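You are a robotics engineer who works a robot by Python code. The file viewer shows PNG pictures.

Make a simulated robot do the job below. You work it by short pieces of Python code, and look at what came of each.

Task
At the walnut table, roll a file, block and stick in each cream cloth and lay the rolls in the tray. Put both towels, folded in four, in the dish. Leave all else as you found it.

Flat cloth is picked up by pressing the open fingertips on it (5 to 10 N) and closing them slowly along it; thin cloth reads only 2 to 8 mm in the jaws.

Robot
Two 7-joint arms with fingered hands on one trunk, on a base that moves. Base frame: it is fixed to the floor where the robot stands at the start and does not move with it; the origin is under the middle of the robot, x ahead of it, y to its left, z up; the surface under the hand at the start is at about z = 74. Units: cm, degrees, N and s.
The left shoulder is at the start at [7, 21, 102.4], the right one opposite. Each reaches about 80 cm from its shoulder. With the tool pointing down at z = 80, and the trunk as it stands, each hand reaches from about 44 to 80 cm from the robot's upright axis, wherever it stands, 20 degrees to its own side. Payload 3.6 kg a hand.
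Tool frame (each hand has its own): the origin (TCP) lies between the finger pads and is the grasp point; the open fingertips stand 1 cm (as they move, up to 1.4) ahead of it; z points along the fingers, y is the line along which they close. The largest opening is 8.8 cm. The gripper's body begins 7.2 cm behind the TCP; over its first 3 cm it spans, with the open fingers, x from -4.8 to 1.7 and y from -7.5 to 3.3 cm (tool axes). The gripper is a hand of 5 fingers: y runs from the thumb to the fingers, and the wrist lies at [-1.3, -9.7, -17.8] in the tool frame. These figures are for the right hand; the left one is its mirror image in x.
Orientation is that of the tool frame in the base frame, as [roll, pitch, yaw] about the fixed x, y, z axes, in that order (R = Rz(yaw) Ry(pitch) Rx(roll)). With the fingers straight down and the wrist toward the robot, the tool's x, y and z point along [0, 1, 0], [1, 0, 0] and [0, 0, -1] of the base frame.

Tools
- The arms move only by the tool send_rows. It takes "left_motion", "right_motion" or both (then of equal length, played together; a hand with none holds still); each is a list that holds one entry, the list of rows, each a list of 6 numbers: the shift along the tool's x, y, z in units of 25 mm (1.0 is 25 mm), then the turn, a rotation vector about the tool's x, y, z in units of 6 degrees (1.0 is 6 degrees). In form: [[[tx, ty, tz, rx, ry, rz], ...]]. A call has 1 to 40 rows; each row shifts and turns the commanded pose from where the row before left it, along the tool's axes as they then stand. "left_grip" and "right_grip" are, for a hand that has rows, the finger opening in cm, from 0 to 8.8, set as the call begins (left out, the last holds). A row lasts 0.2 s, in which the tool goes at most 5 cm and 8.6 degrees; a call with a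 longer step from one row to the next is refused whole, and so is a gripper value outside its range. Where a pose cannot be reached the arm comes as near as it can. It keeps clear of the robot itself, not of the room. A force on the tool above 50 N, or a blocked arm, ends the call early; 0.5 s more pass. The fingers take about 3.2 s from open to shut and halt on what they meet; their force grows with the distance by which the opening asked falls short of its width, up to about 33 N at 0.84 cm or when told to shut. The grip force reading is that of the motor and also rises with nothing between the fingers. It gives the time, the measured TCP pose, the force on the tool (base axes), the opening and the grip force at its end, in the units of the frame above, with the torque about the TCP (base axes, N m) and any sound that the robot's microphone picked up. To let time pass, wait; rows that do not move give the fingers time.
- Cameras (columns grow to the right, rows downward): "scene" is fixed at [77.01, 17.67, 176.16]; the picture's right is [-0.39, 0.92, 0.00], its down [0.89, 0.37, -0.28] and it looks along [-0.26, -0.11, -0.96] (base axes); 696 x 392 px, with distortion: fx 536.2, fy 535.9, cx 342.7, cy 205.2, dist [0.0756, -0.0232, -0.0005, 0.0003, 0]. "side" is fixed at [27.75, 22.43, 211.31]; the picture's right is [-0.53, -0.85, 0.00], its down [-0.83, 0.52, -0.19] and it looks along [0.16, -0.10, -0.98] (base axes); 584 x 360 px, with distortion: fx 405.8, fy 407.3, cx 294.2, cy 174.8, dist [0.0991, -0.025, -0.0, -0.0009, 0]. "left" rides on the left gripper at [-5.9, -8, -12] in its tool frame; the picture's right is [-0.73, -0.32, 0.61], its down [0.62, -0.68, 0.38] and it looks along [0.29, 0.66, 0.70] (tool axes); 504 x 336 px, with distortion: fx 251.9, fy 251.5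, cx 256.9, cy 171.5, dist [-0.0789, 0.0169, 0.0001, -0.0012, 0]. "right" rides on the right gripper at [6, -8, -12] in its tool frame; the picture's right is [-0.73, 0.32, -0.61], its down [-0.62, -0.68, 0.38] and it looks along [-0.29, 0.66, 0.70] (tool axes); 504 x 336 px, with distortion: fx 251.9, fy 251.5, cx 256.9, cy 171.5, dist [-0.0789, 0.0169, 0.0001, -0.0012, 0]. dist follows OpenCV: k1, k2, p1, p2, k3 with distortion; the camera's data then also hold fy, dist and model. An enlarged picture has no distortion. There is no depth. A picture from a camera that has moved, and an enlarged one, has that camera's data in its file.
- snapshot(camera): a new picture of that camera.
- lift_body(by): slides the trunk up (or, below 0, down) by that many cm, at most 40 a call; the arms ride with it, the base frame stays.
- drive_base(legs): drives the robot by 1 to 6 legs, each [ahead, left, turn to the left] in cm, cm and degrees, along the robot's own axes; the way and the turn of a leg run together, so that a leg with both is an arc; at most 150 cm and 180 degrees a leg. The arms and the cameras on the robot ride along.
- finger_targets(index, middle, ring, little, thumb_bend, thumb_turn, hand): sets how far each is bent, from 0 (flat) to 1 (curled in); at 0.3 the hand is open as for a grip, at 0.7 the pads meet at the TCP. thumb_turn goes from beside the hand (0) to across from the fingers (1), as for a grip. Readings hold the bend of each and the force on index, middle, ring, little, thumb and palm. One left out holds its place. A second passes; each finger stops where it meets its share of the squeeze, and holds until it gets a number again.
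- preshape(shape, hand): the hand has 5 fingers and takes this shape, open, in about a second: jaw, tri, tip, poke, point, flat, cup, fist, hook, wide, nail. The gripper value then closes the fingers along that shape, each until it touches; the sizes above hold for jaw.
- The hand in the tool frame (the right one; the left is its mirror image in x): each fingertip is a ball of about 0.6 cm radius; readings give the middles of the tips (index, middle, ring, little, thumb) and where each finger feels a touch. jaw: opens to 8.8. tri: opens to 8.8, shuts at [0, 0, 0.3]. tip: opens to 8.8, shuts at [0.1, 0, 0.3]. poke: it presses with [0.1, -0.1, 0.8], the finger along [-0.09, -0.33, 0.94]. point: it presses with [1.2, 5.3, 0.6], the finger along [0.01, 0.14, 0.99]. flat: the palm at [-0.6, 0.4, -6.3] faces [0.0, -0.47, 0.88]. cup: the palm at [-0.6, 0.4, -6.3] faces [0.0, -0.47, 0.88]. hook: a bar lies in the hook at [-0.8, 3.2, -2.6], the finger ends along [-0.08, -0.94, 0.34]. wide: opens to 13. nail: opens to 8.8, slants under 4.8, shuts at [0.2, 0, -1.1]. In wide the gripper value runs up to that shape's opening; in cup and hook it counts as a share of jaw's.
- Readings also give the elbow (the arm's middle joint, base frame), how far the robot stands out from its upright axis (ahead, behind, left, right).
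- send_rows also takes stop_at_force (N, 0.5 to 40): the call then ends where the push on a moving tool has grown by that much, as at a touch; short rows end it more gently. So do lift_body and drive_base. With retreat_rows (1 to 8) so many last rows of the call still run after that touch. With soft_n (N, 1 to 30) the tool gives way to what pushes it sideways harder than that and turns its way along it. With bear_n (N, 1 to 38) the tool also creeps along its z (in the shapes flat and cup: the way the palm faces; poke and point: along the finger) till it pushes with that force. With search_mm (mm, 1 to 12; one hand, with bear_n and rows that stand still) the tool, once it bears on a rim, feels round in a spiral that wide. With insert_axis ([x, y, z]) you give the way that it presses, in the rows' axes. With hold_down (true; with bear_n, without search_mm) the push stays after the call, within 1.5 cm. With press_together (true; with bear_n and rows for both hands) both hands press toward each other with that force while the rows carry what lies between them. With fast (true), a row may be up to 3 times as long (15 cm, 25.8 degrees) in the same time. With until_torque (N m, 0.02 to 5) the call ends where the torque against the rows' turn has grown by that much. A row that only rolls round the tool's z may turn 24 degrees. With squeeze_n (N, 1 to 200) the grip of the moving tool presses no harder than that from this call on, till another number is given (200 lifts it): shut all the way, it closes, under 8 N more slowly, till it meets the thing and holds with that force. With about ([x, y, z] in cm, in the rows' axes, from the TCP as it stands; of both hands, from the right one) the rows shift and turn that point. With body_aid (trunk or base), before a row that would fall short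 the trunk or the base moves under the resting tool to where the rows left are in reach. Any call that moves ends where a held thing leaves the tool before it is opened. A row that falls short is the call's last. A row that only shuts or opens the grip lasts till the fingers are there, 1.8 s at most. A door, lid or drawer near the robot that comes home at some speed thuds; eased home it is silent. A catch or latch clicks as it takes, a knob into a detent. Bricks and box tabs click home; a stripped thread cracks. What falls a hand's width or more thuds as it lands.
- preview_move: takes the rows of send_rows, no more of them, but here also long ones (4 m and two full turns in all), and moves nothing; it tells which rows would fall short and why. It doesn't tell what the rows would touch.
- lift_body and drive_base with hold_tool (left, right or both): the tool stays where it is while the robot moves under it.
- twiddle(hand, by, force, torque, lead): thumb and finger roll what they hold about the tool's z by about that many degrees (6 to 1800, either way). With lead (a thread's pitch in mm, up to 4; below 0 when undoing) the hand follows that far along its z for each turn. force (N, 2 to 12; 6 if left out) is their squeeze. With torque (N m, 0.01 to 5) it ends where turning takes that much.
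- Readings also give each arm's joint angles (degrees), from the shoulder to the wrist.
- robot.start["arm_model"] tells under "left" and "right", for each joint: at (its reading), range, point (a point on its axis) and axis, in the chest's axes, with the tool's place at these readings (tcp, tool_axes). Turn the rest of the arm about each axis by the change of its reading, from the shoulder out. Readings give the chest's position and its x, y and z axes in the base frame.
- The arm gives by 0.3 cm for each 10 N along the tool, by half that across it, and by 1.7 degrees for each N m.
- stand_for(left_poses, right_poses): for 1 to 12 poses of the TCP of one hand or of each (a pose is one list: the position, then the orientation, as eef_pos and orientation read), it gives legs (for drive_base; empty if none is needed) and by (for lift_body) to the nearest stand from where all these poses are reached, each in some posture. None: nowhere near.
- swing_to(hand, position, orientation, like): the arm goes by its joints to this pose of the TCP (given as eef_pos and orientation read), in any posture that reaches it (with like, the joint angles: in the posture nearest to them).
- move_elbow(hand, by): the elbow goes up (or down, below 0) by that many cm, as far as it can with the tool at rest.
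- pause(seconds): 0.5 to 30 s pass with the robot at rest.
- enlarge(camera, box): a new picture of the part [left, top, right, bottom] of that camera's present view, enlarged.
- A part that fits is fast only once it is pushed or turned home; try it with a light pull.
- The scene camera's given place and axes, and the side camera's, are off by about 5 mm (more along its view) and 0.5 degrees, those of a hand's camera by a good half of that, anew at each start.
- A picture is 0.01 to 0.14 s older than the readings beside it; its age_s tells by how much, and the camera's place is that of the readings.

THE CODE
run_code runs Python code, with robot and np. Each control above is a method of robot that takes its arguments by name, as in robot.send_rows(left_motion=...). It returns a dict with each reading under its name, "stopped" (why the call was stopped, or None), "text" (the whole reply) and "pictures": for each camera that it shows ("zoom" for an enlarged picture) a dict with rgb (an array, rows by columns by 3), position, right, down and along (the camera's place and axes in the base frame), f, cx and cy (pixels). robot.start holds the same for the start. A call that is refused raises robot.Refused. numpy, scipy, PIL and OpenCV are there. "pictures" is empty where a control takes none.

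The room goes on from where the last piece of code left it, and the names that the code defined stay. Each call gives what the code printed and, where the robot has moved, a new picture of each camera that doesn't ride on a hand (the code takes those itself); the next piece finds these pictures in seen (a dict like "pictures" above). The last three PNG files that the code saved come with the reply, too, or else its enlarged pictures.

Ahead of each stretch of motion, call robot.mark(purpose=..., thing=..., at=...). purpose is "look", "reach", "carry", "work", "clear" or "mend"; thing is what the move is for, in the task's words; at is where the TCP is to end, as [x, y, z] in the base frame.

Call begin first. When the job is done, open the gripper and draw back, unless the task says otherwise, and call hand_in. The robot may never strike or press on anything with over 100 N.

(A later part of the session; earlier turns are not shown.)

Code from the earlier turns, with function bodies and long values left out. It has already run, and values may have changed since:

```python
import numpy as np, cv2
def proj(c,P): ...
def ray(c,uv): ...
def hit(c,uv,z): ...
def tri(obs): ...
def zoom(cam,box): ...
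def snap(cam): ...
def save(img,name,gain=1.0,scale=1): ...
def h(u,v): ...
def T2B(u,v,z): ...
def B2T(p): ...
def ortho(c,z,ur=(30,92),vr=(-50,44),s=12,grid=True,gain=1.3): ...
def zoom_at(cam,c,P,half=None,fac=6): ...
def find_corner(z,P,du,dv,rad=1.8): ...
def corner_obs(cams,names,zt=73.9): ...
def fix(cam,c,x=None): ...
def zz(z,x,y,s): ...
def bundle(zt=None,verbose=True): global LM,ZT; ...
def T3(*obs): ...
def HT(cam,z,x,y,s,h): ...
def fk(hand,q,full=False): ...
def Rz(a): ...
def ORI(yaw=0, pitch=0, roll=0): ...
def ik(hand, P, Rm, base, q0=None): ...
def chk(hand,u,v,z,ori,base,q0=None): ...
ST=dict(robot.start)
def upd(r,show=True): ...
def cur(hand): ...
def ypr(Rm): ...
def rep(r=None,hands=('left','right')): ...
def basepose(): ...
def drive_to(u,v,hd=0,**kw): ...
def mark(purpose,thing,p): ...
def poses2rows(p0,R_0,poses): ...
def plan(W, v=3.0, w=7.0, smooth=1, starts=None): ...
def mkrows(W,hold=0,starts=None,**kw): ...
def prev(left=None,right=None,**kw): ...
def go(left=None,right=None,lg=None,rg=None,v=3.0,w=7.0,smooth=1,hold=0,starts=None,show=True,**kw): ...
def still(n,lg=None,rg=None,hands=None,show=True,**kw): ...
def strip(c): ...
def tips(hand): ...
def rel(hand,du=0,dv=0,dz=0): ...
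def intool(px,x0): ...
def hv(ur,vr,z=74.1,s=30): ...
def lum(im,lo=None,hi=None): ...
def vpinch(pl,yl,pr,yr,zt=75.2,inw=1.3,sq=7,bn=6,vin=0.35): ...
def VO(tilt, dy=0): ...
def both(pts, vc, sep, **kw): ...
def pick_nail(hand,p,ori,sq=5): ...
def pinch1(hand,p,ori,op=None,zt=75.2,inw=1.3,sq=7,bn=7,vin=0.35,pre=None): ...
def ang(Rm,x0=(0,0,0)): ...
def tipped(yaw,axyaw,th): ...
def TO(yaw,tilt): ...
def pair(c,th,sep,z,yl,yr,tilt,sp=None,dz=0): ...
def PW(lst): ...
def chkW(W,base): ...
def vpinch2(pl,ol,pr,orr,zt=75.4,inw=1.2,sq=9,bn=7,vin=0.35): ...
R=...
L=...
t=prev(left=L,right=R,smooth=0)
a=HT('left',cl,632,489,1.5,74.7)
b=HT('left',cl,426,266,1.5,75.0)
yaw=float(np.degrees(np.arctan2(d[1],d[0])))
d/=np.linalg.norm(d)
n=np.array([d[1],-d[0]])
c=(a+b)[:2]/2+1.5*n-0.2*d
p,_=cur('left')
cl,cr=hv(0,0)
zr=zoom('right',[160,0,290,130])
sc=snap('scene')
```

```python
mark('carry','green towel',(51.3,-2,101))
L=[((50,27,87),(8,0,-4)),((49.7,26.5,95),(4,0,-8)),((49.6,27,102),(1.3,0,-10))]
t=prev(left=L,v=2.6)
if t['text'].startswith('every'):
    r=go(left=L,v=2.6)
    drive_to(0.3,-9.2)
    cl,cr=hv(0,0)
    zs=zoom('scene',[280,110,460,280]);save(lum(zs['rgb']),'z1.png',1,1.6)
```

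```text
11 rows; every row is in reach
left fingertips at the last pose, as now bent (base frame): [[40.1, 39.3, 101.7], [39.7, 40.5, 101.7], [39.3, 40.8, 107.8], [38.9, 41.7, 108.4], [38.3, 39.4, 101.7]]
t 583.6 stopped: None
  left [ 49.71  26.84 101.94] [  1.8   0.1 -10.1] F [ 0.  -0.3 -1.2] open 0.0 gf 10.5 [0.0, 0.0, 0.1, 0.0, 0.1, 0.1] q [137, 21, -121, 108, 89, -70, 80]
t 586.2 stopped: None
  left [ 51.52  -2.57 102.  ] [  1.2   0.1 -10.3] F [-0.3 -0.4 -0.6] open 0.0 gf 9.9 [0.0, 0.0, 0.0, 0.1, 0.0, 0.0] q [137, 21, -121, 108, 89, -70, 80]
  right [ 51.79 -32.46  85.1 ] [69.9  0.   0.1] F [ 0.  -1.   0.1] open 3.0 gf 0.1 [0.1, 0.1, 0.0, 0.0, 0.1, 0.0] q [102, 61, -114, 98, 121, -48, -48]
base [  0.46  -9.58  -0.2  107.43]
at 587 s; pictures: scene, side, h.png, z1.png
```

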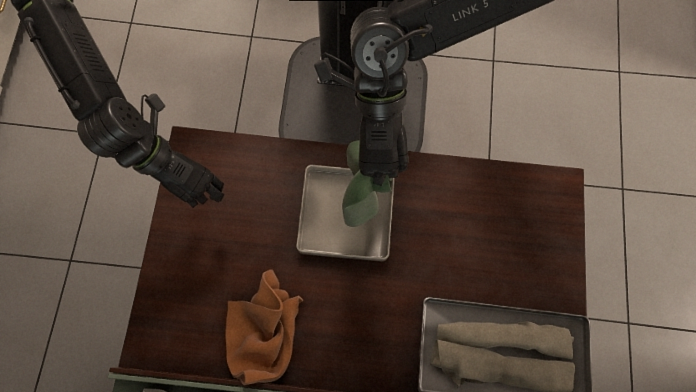

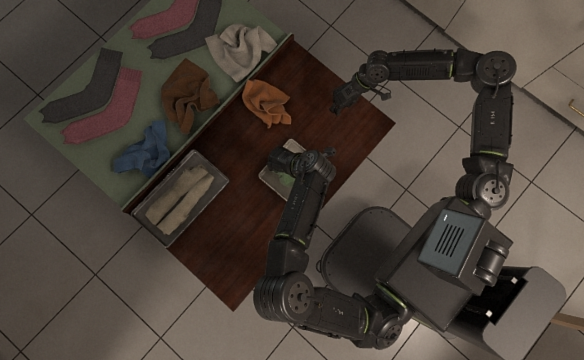

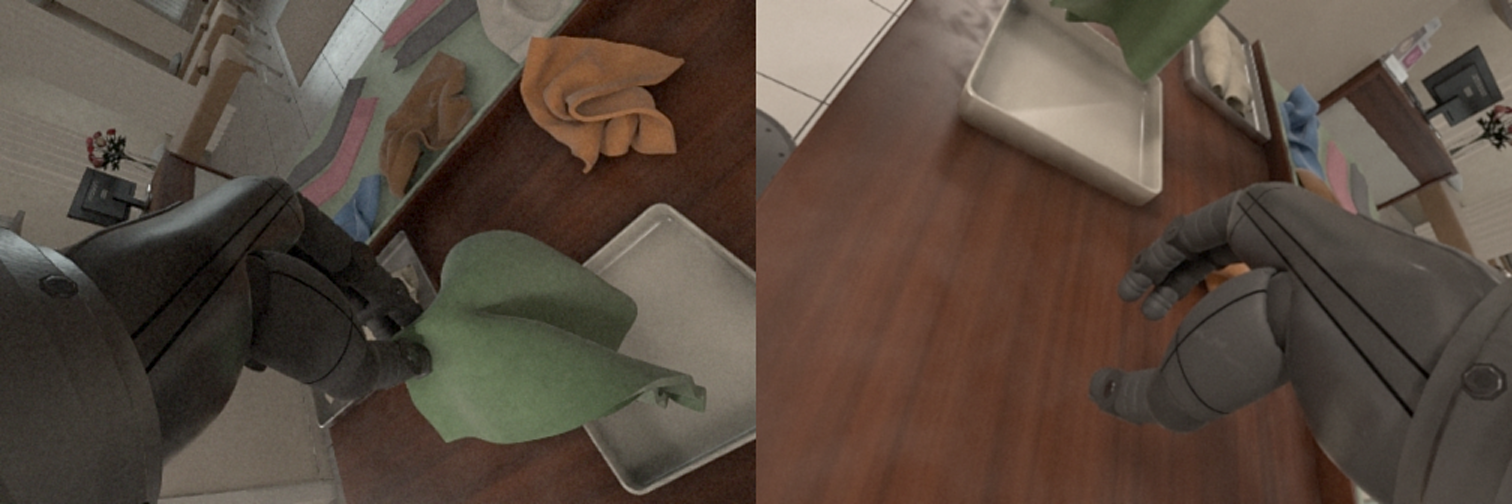

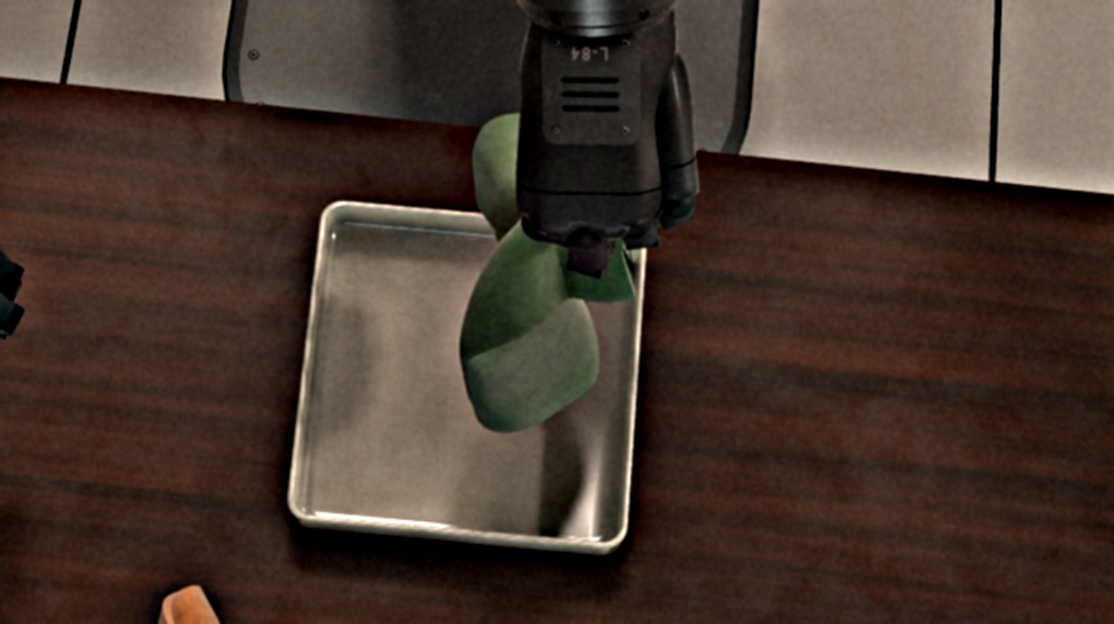

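```python
zl=zoom('left',[360,160,490,300]);save(lum(zl['rgb']),'z1.png',1,1.6)
zr=zoom('right',[180,0,330,80]);save(lum(zr['rgb']),'z2.png',1,2)
print('far',T3(('left',cl,636,318,1.5),('right',cr,1141-756,83,1.5),('scene',zs,490,430,1.6)))
print('near',T3(('left',cl,704,409,1.5),('right',cr,1065-756,20,1.5)))
print('near2',T3(('left',cl,705,388,1.5),('right',cr,1065-756,20,1.5)))
```

```text
far (array([53.87, -6.57, 79.  ]), [16.7, 8.4, 13.6])
near (array([45.63, -7.31, 80.69]), [10.9, 8.6])
near2 (array([46.07, -8.21, 81.15]), [4.7, 3.7])
at 589 s; pictures: z1.png, z2.png
```

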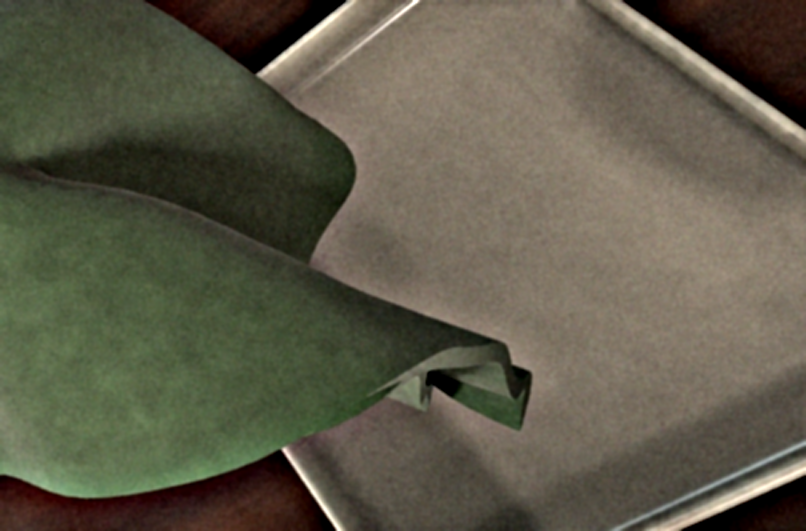

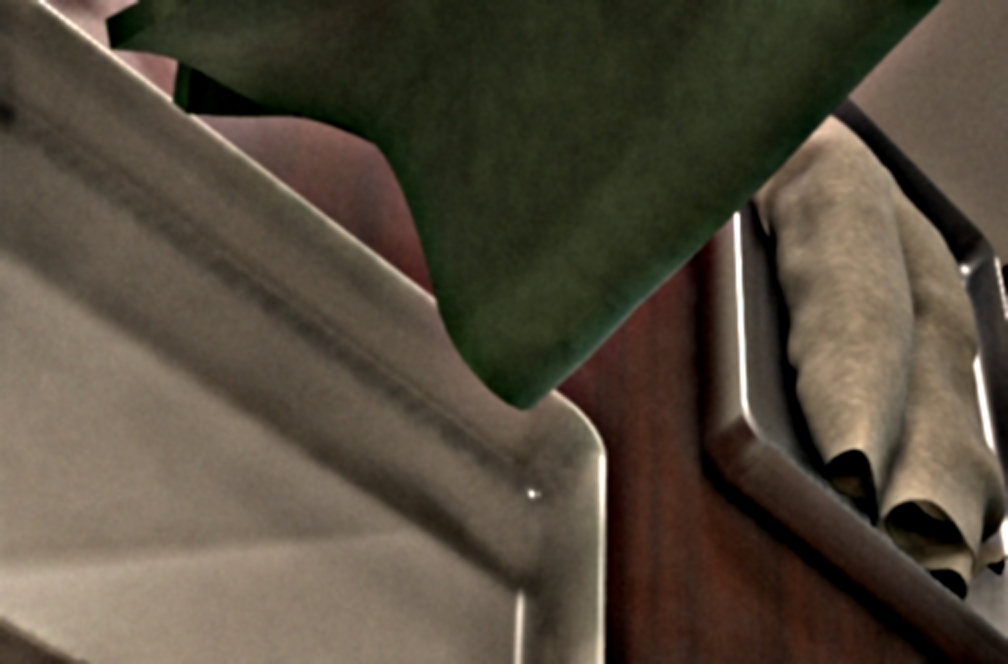

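```python
print('far',T3(('left',zl,353,160,1.6),('right',zr,522,408,2)))
print('near a',T3(('left',zl,523,428,1.6),('right',zr,110,45,2)),T3(('left',zl,531,372,1.6),('right',zr,110,45,2)))
print('near b',T3(('left',zl,428,410,1.6),('right',zr,178,105,2)),T3(('left',zl,523,428,1.6),('right',zr,178,105,2)))
zs=zoom('scene',[290,130,440,270]);save(lum(zs['rgb']),'z1.png',1,1.6)
zd=zoom('side',[250,130,340,215]);save(lum(zd['rgb']),'z2.png',1,1.6)
```

```text
far (array([53.92, -7.14, 80.6 ]), [7.3, 9.1])
near a (array([45.12, -5.69, 80.65]), [4.9, 5.5]) (array([45.57, -6.91, 81.34]), [20.2, 22.3])
near b (array([46.64, -3.76, 79.54]), [3.1, 3.5]) (array([45.82, -5.69, 80.53]), [15.2, 16.5])
at 592 s; pictures: z1.png, z2.png
```

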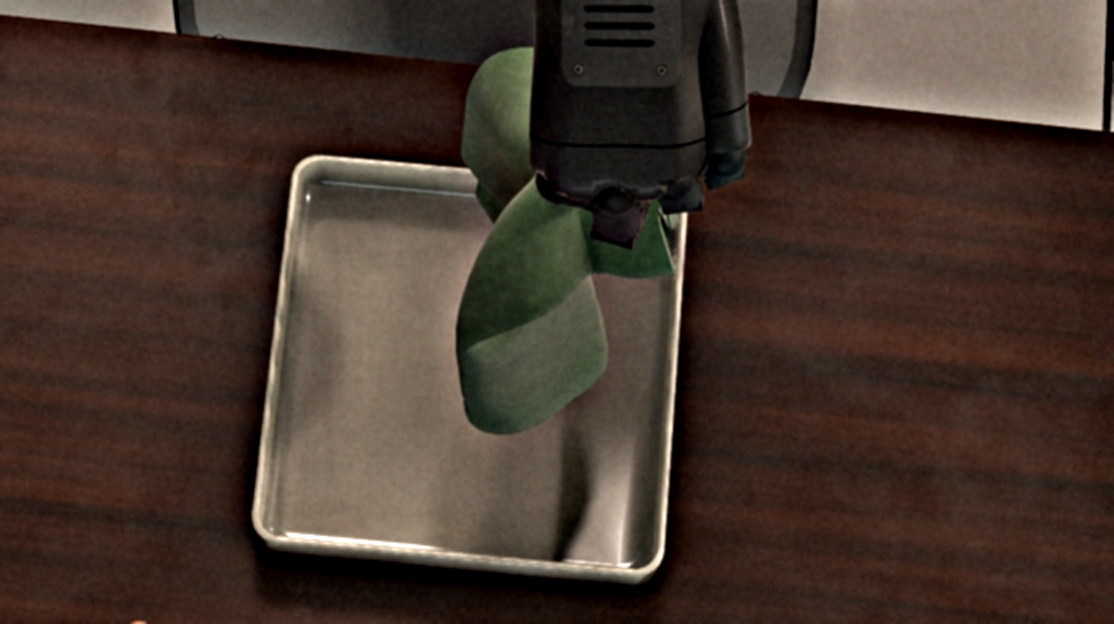

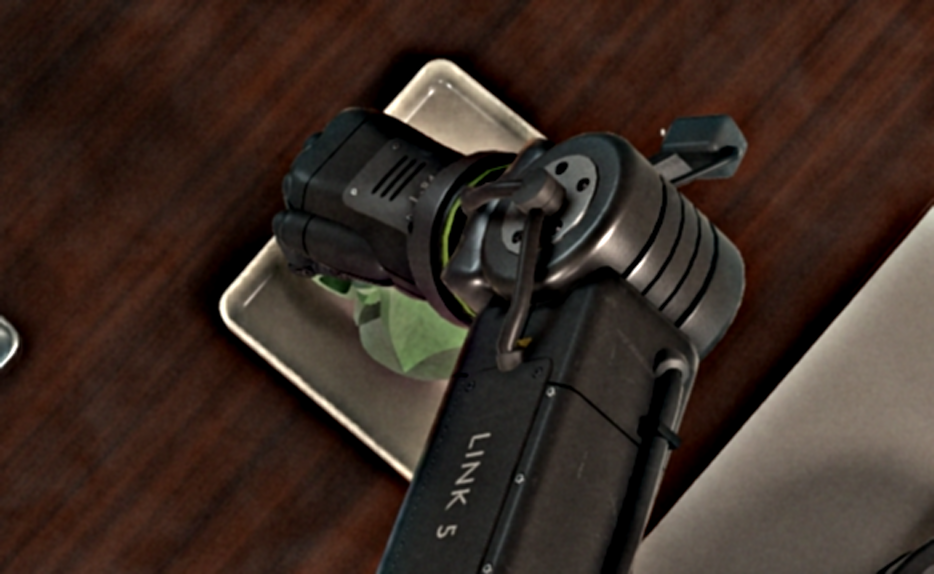

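```python
mark('work','green towel',(51.8,-11,87.5))
L=[((51.8,6,101),(1.3,0,-6),2.0),((51.8,6.5,97.3),(1.3,0,-4),1.4),((51.8,0,93.5),(1.3,0,0),1.4),((51.8,-6,90),(1.3,0,0),1.4),((51.8,-11,87),(1.3,0,0),1.2)]
t=prev(left=L)
if t['text'].startswith('every'):
    r=go(left=L)
    cl,cr=hv(0,0)
    zs=zoom('scene',[280,130,430,270]);save(lum(zs['rgb']),'z1.png',1,1.6)
    zd=zoom('side',[250,130,340,215]);save(lum(zd['rgb']),'z2.png',1,1.6)
```

```text
25 rows; every row is in reach
left fingertips at the last pose, as now bent (base frame): [[52.8, 3.6, 86.7], [52.4, 4.8, 86.6], [51.7, 6.1, 92.5], [51.3, 7.1, 92.9], [51.0, 3.7, 86.7]]
t 597.3 stopped: None
  left [ 51.74 -10.89  86.97] [ 1.3  0.  -0.1] F [-0.7 -0.1  0. ] open 0.0 gf 10.3 [0.0, 0.1, 0.0, 0.1, 0.1, 0.0] q [111, 13, -118, 106, 64, -67, 104]
at 597 s; pictures: scene, side, h.png, z1.png, z2.png
```

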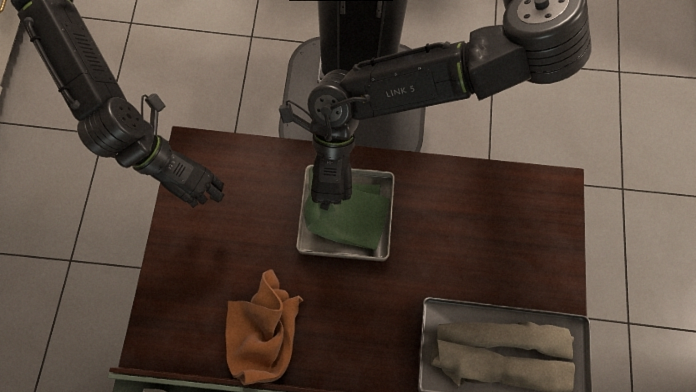

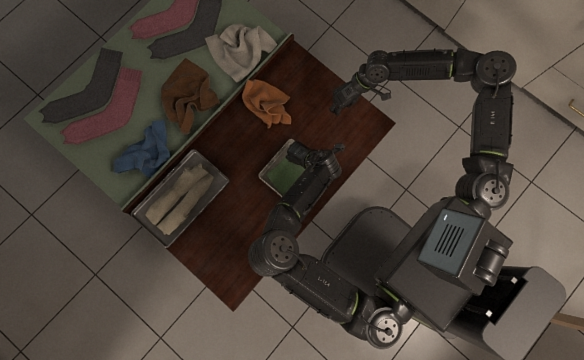

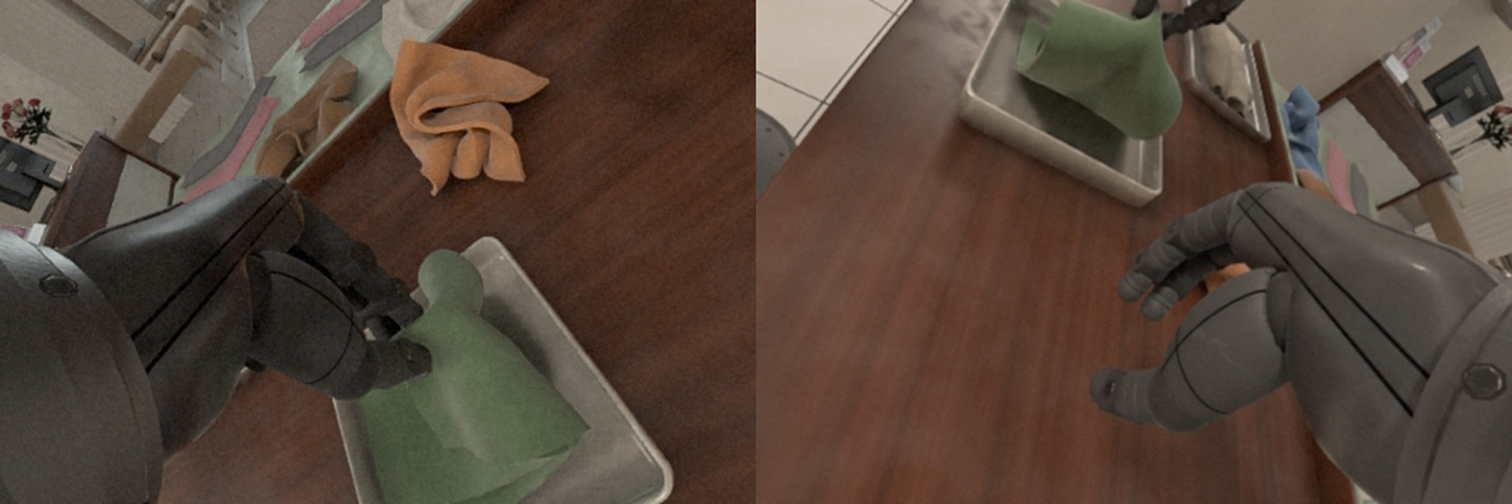

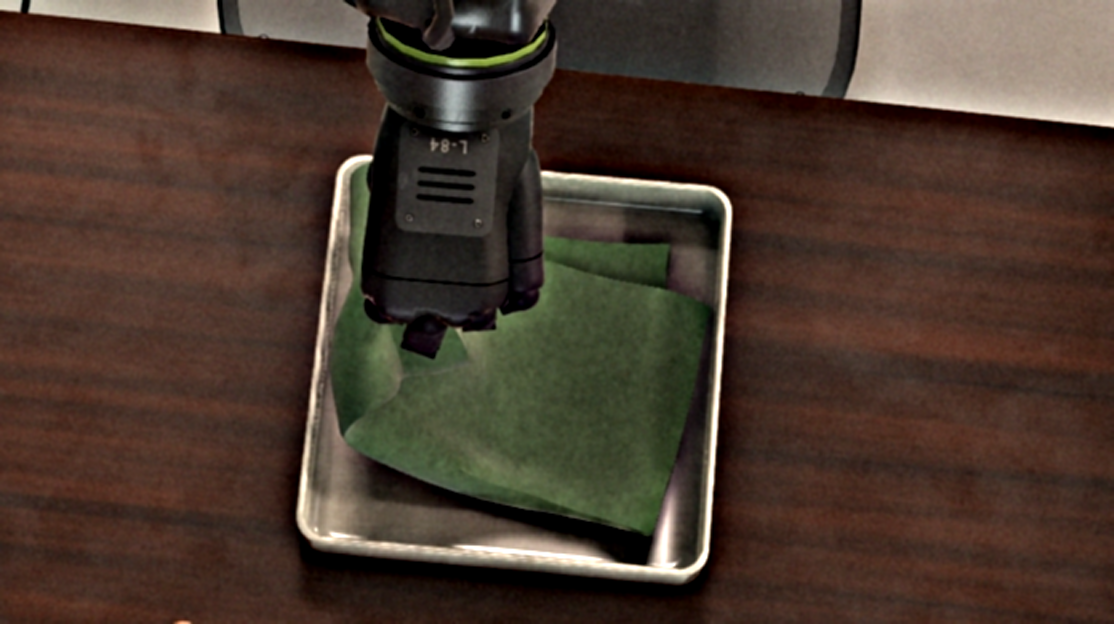

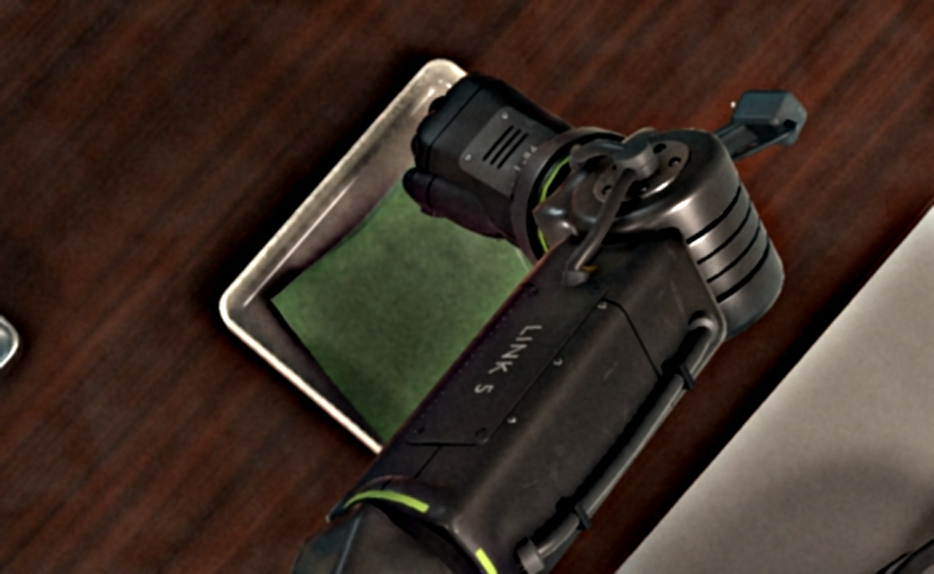

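```python
print('foldcorner',T3(('scene',zs,656,536,1.6),('side',zd,271,301,1.6)))
for x,y in [(668,243),(713,307),(690,420),(350,445),(500,505)]: print(HT('scene',zs,x,y,1.6,75.0))
zl=zoom('left',[200,150,420,336]);save(lum(zl['rgb']),'z1.png',1,2)
zr=zoom('right',[150,0,310,110]);save(lum(zr['rgb']),'z2.png',1,2)
```

```text
foldcorner (array([57.5 , -0.37, 75.8 ]), [1.5, 1.2])
[44.06 -0.95 75.  ]
[46.81  1.3  75.  ]
[52.07  0.75 75.  ]
[ 54.86 -13.86  75.  ]
[56.77 -7.07 75.  ]
at 597 s; pictures: z1.png, z2.png
```

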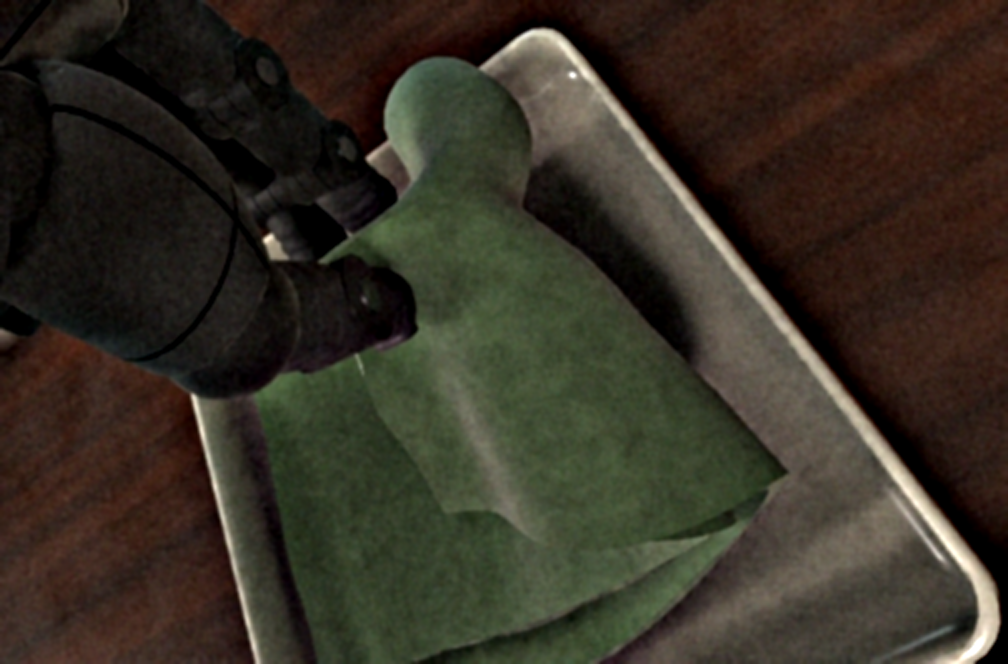

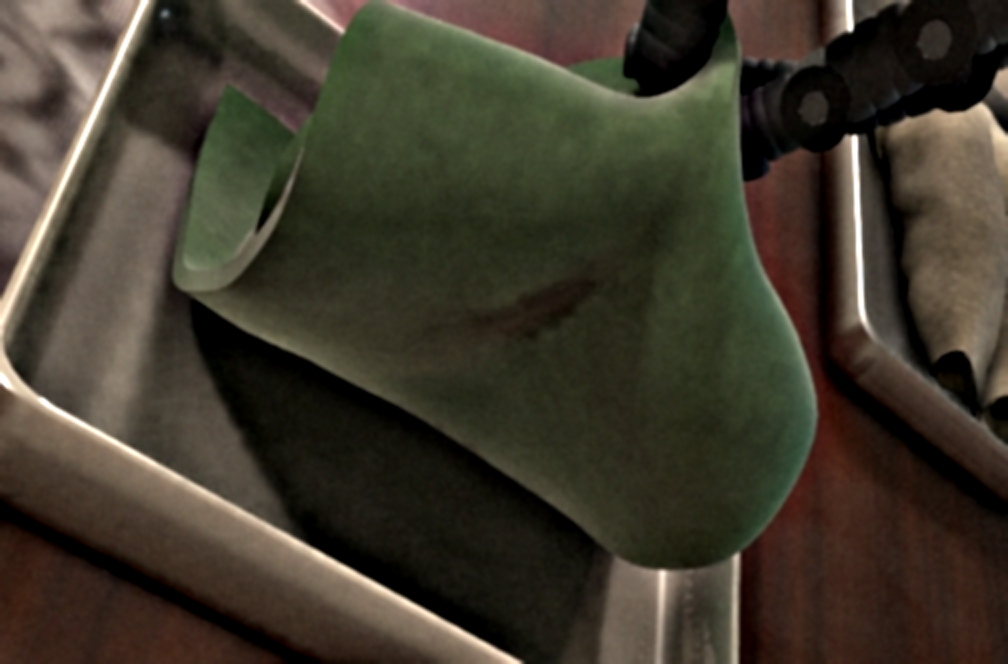

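```python
mark('work','green towel',(52.0,-1.7,77))
L=[((51.9,-8,84.3),(0,0,2),1.2),((52,-3.8,81.6),(-2,0,3),1.0),((52,-1.8,79.4),(-3,0,3),0.8),((52,-1.8,77.4),(-3,0,2),0.6)]
t=prev(left=L)
if t['text'].startswith('every'):
    r=go(left=L)
    cl,cr=hv(0,0)
    zs=zoom('scene',[280,140,430,270]);save(lum(zs['rgb']),'z1.png',1,1.6)
    zr=zoom('right',[140,0,300,130]);save(lum(zr['rgb']),'z2.png',1,2)
```

```text
18 rows; every row is in reach
left fingertips at the last pose, as now bent (base frame): [[50.5, 12.3, 77.1], [50.1, 13.6, 77.0], [49.5, 15.2, 82.8], [49.1, 16.2, 83.2], [48.7, 12.6, 77.1]]
t 601.4 stopped: None
  left [52.01 -1.83 77.47] [-3.2  0.1  2. ] F [-0.7 -0.6  2. ] open 0.0 gf 9.9 [0.0, 0.0, 0.0, 0.0, 0.1, 0.0] q [100, 29, -125, 112, 43, -57, 103]
at 601 s; pictures: scene, side, h.png, z1.png, z2.png
```

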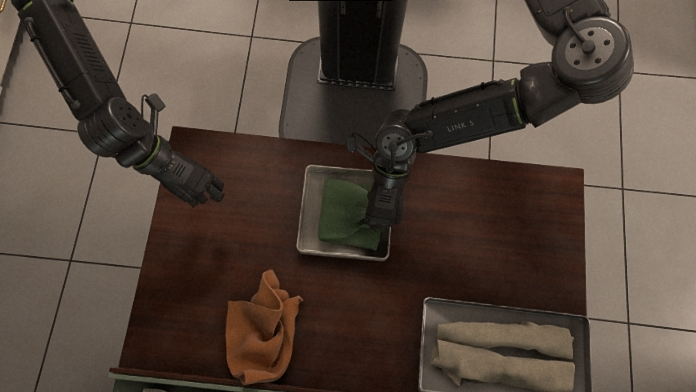

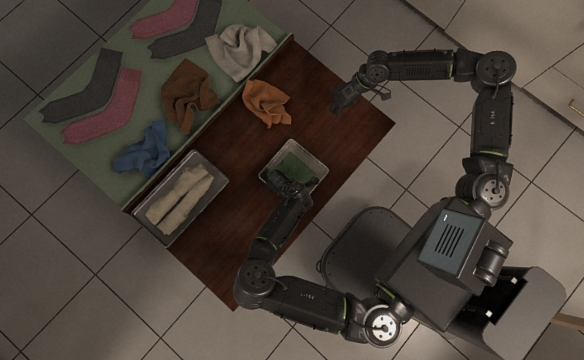

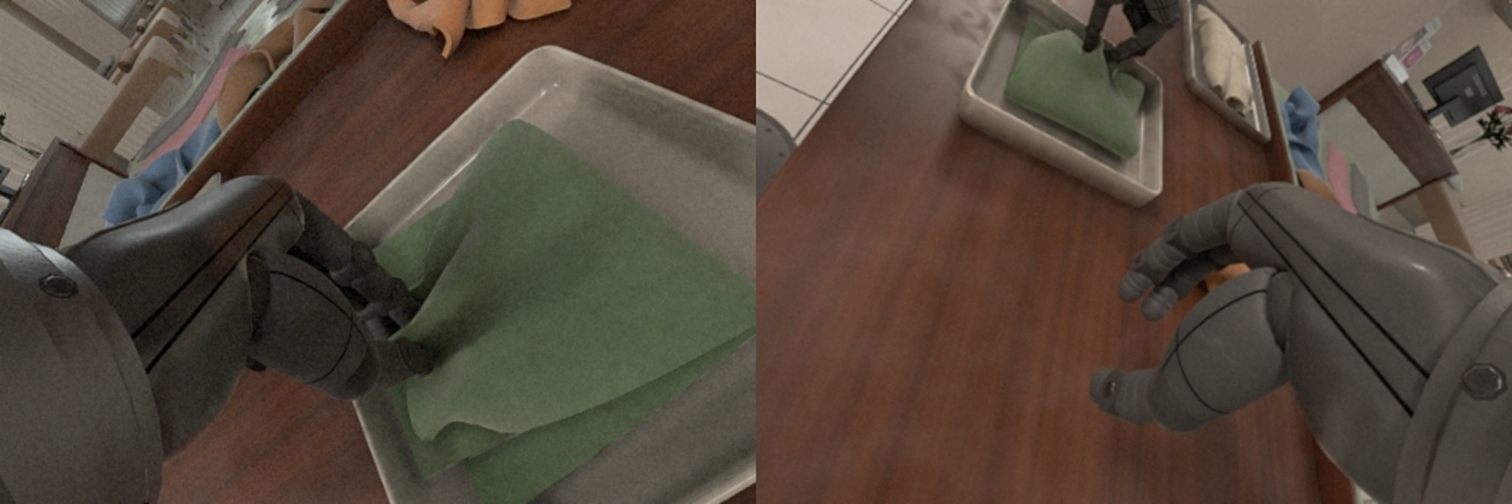

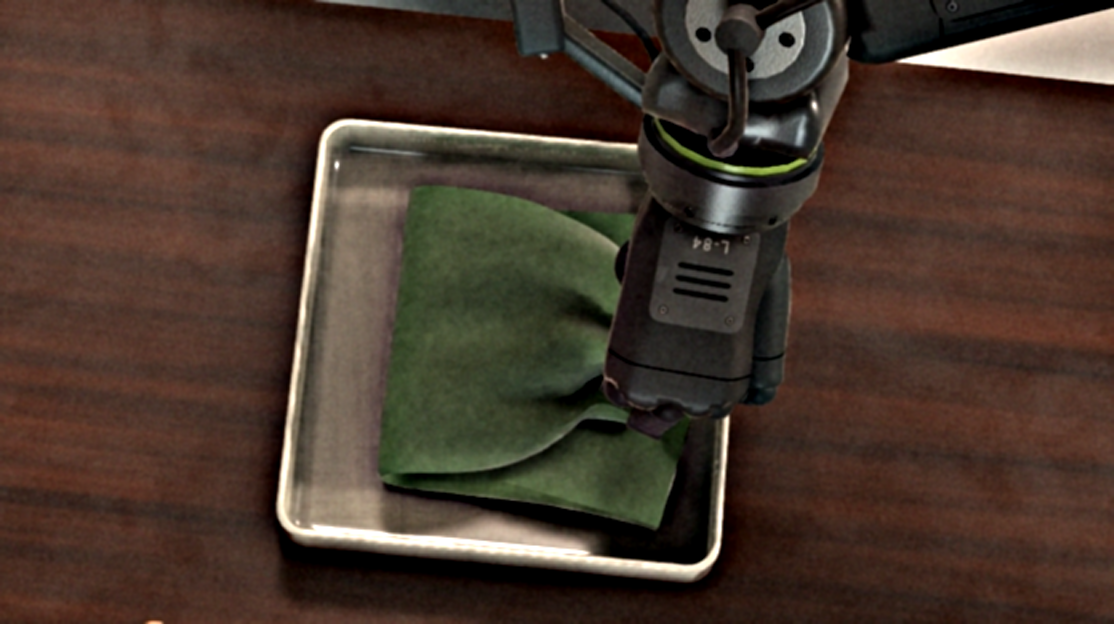

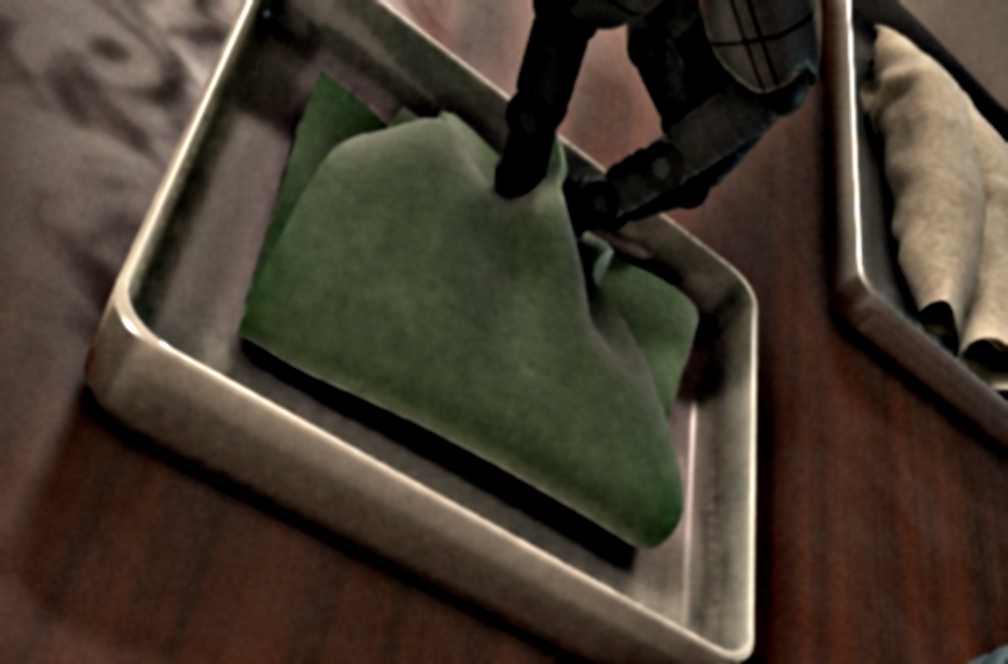

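```python
zs=zoom('scene',[345,205,405,260]);save(lum(zs['rgb']),'z1.png',1.3,1.6)
zr=zoom('right',[215,25,275,80]);save(lum(zr['rgb']),'z2.png',1.3,2)
zl=zoom('left',[220,100,360,336]);save(lum(zl['rgb']),'z3.png',1.3,2)
print(tips('left'))
```

```text
[[51.91292614 -2.53151702 77.24468698]
 [51.79035713 -1.31699678 77.10285107]
 [51.77964826  0.45888469 82.87470782]
 [51.68513662  1.44117016 83.30118502]
 [50.34998013 -1.82379674 77.21584622]]
at 601 s; pictures: z1.png, z2.png, z3.png
```

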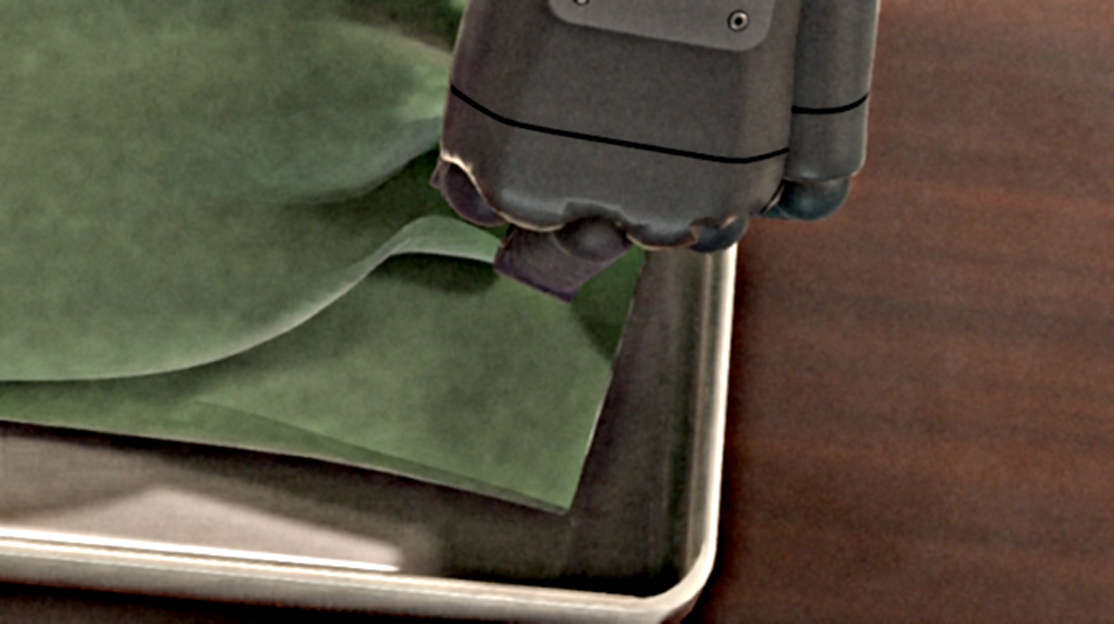

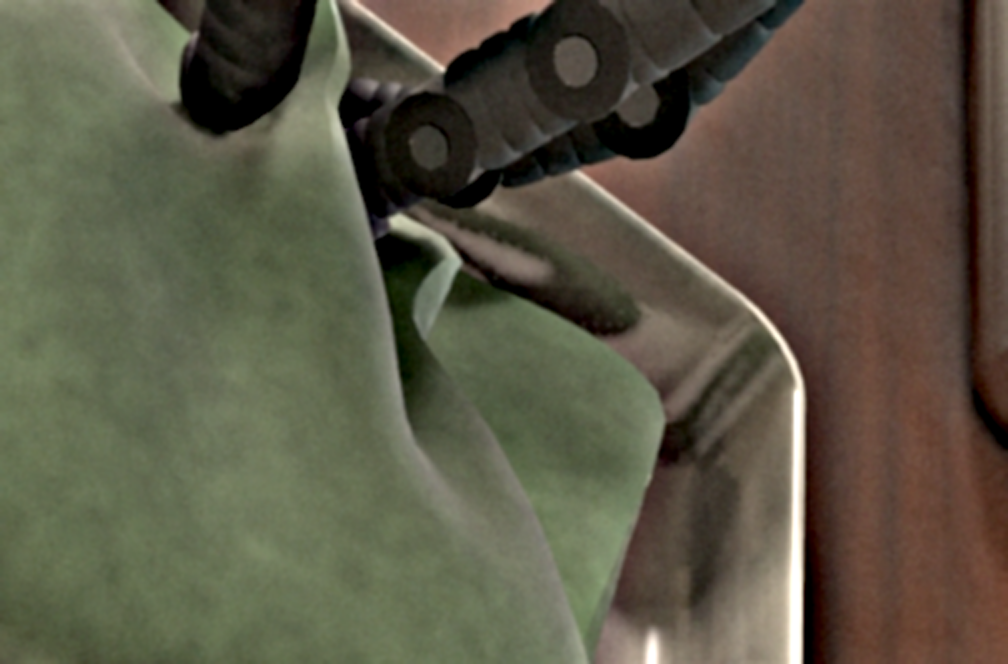

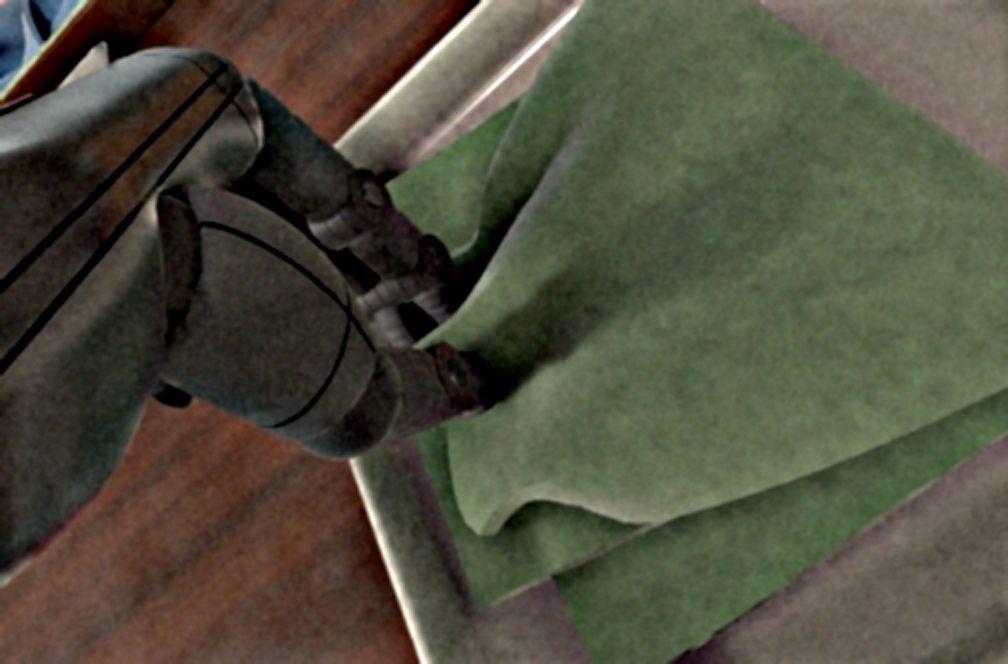

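```python
L=[((53.2,-2.0,79.0),(-3,-22,2),0.8),((53.2,-1.9,78.0),(-3,-22,2),0.6),((51.9,-1.8,77.2),(-3,-8,2),0.5)]
t=prev(left=L,smooth=0)
if t['text'].startswith('every'):
    r=go(left=L,smooth=0)
    cl,cr=hv(0,0)
    zs=zoom('scene',[300,160,410,265]);save(lum(zs['rgb']),'z1.png',1.2,1.6)
    zr=zoom('right',[160,5,280,115]);save(lum(zr['rgb']),'z2.png',1.2,2)
```

```text
8 rows; every row is in reach
left fingertips at the last pose, as now bent (base frame): [[50.4, 12.3, 76.9], [50.0, 13.6, 76.7], [48.6, 15.0, 82.4], [48.2, 15.9, 82.8], [48.7, 12.5, 76.6]]
t 603.6 stopped: None
  left [51.93 -1.87 77.26] [-2.5 -8.4  2.3] F [ 1.6 -0.3  2.1] open 0.0 gf 9.8 [0.1, 0.1, 0.0, 0.0, 0.1, 0.1] q [98, 30, -126, 116, 29, -63, 112]
at 604 s; pictures: scene, side, h.png, z1.png, z2.png
```

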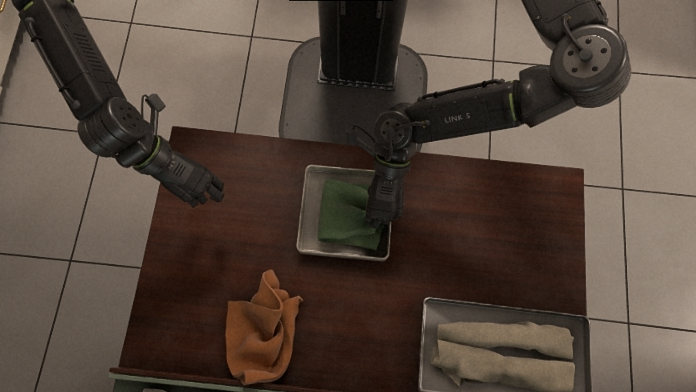

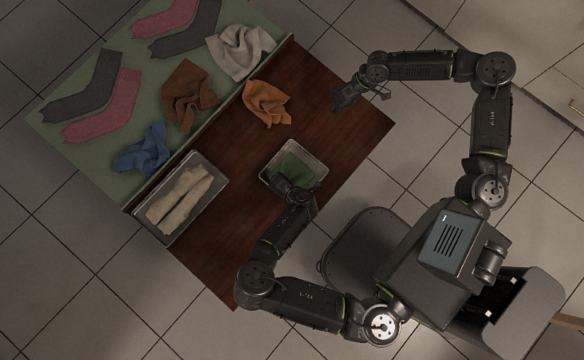

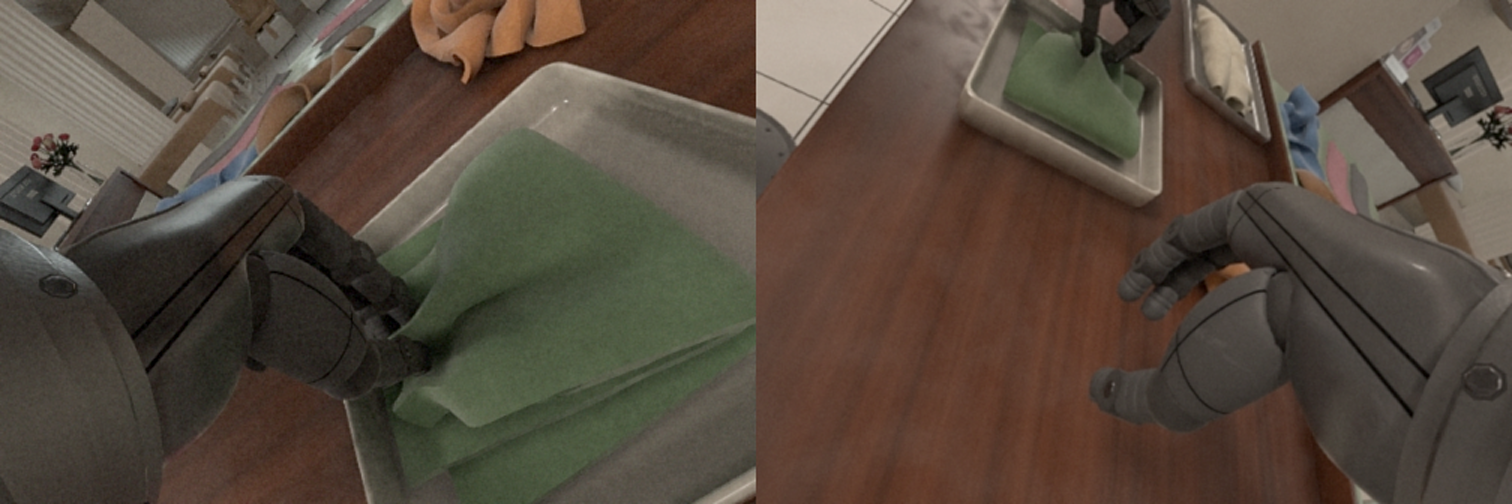

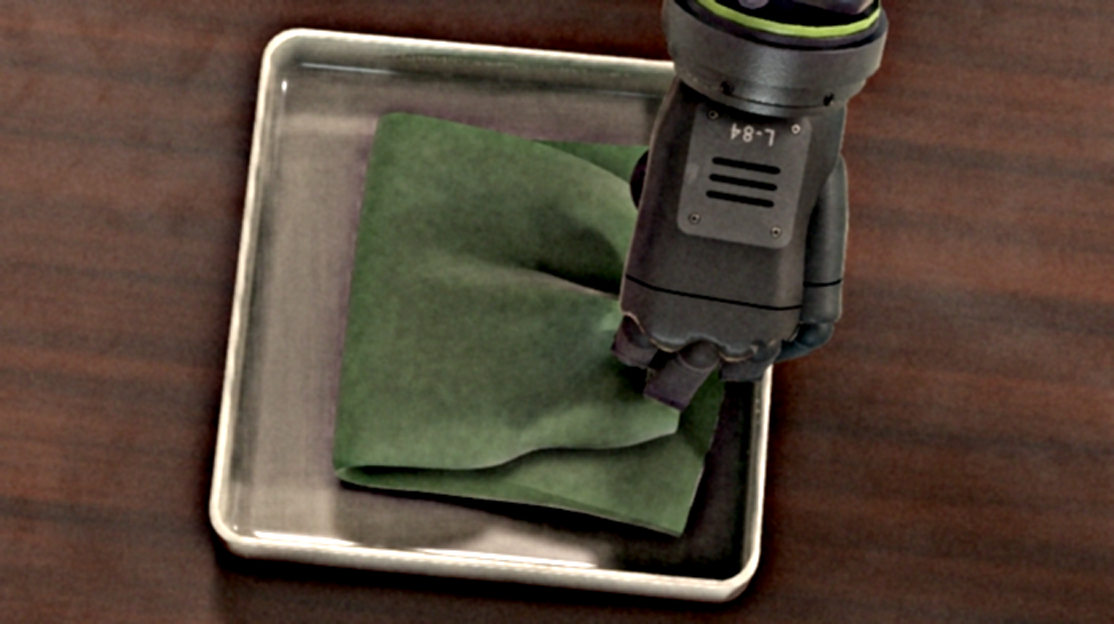

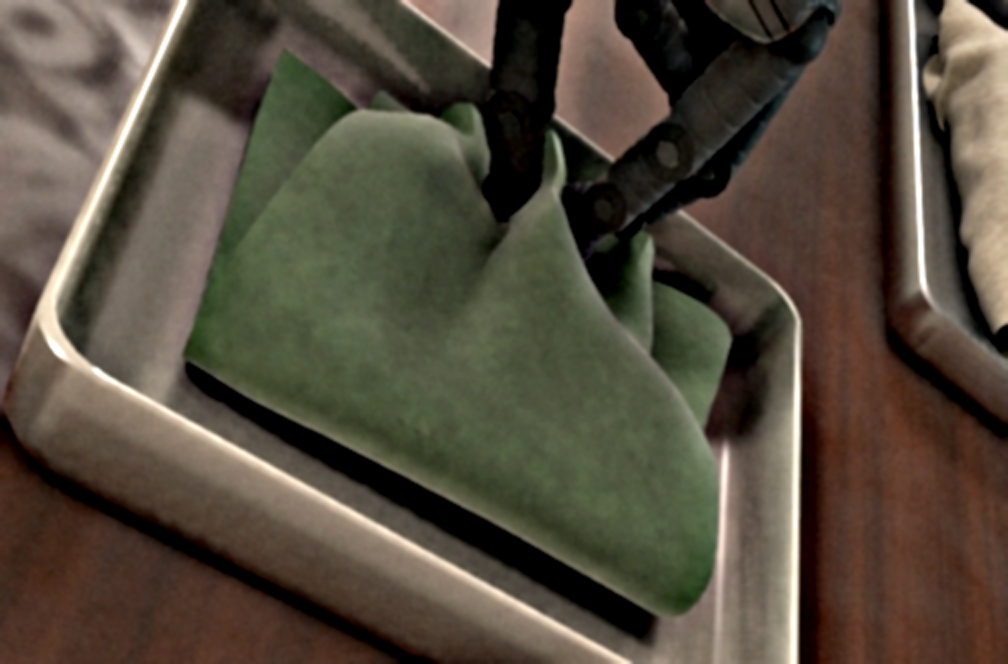

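```python
L=[((53.3,-1.8,77.4),(-3,3,2),0.4)]
r=go(left=L,smooth=0)
cl0,cr0=hv(0,0)
zr=zoom('right',[160,5,280,115]);save(lum(zr['rgb']),'z2.png',1.2,2)
zs=zoom('scene',[300,160,410,265]);save(lum(zs['rgb']),'z1.png',1.2,1.6)
```

```text
t 605.0 stopped: None
  left [53.26 -1.76 77.28] [-3.5  3.3  1.6] F [-2.  -0.9  0.9] open 0.0 gf 9.4 [0.0, 0.0, 0.0, 0.0, 0.0, 0.0] q [101, 28, -125, 107, 50, -54, 96]
at 605 s; pictures: scene, side, h.png, z2.png, z1.png
```

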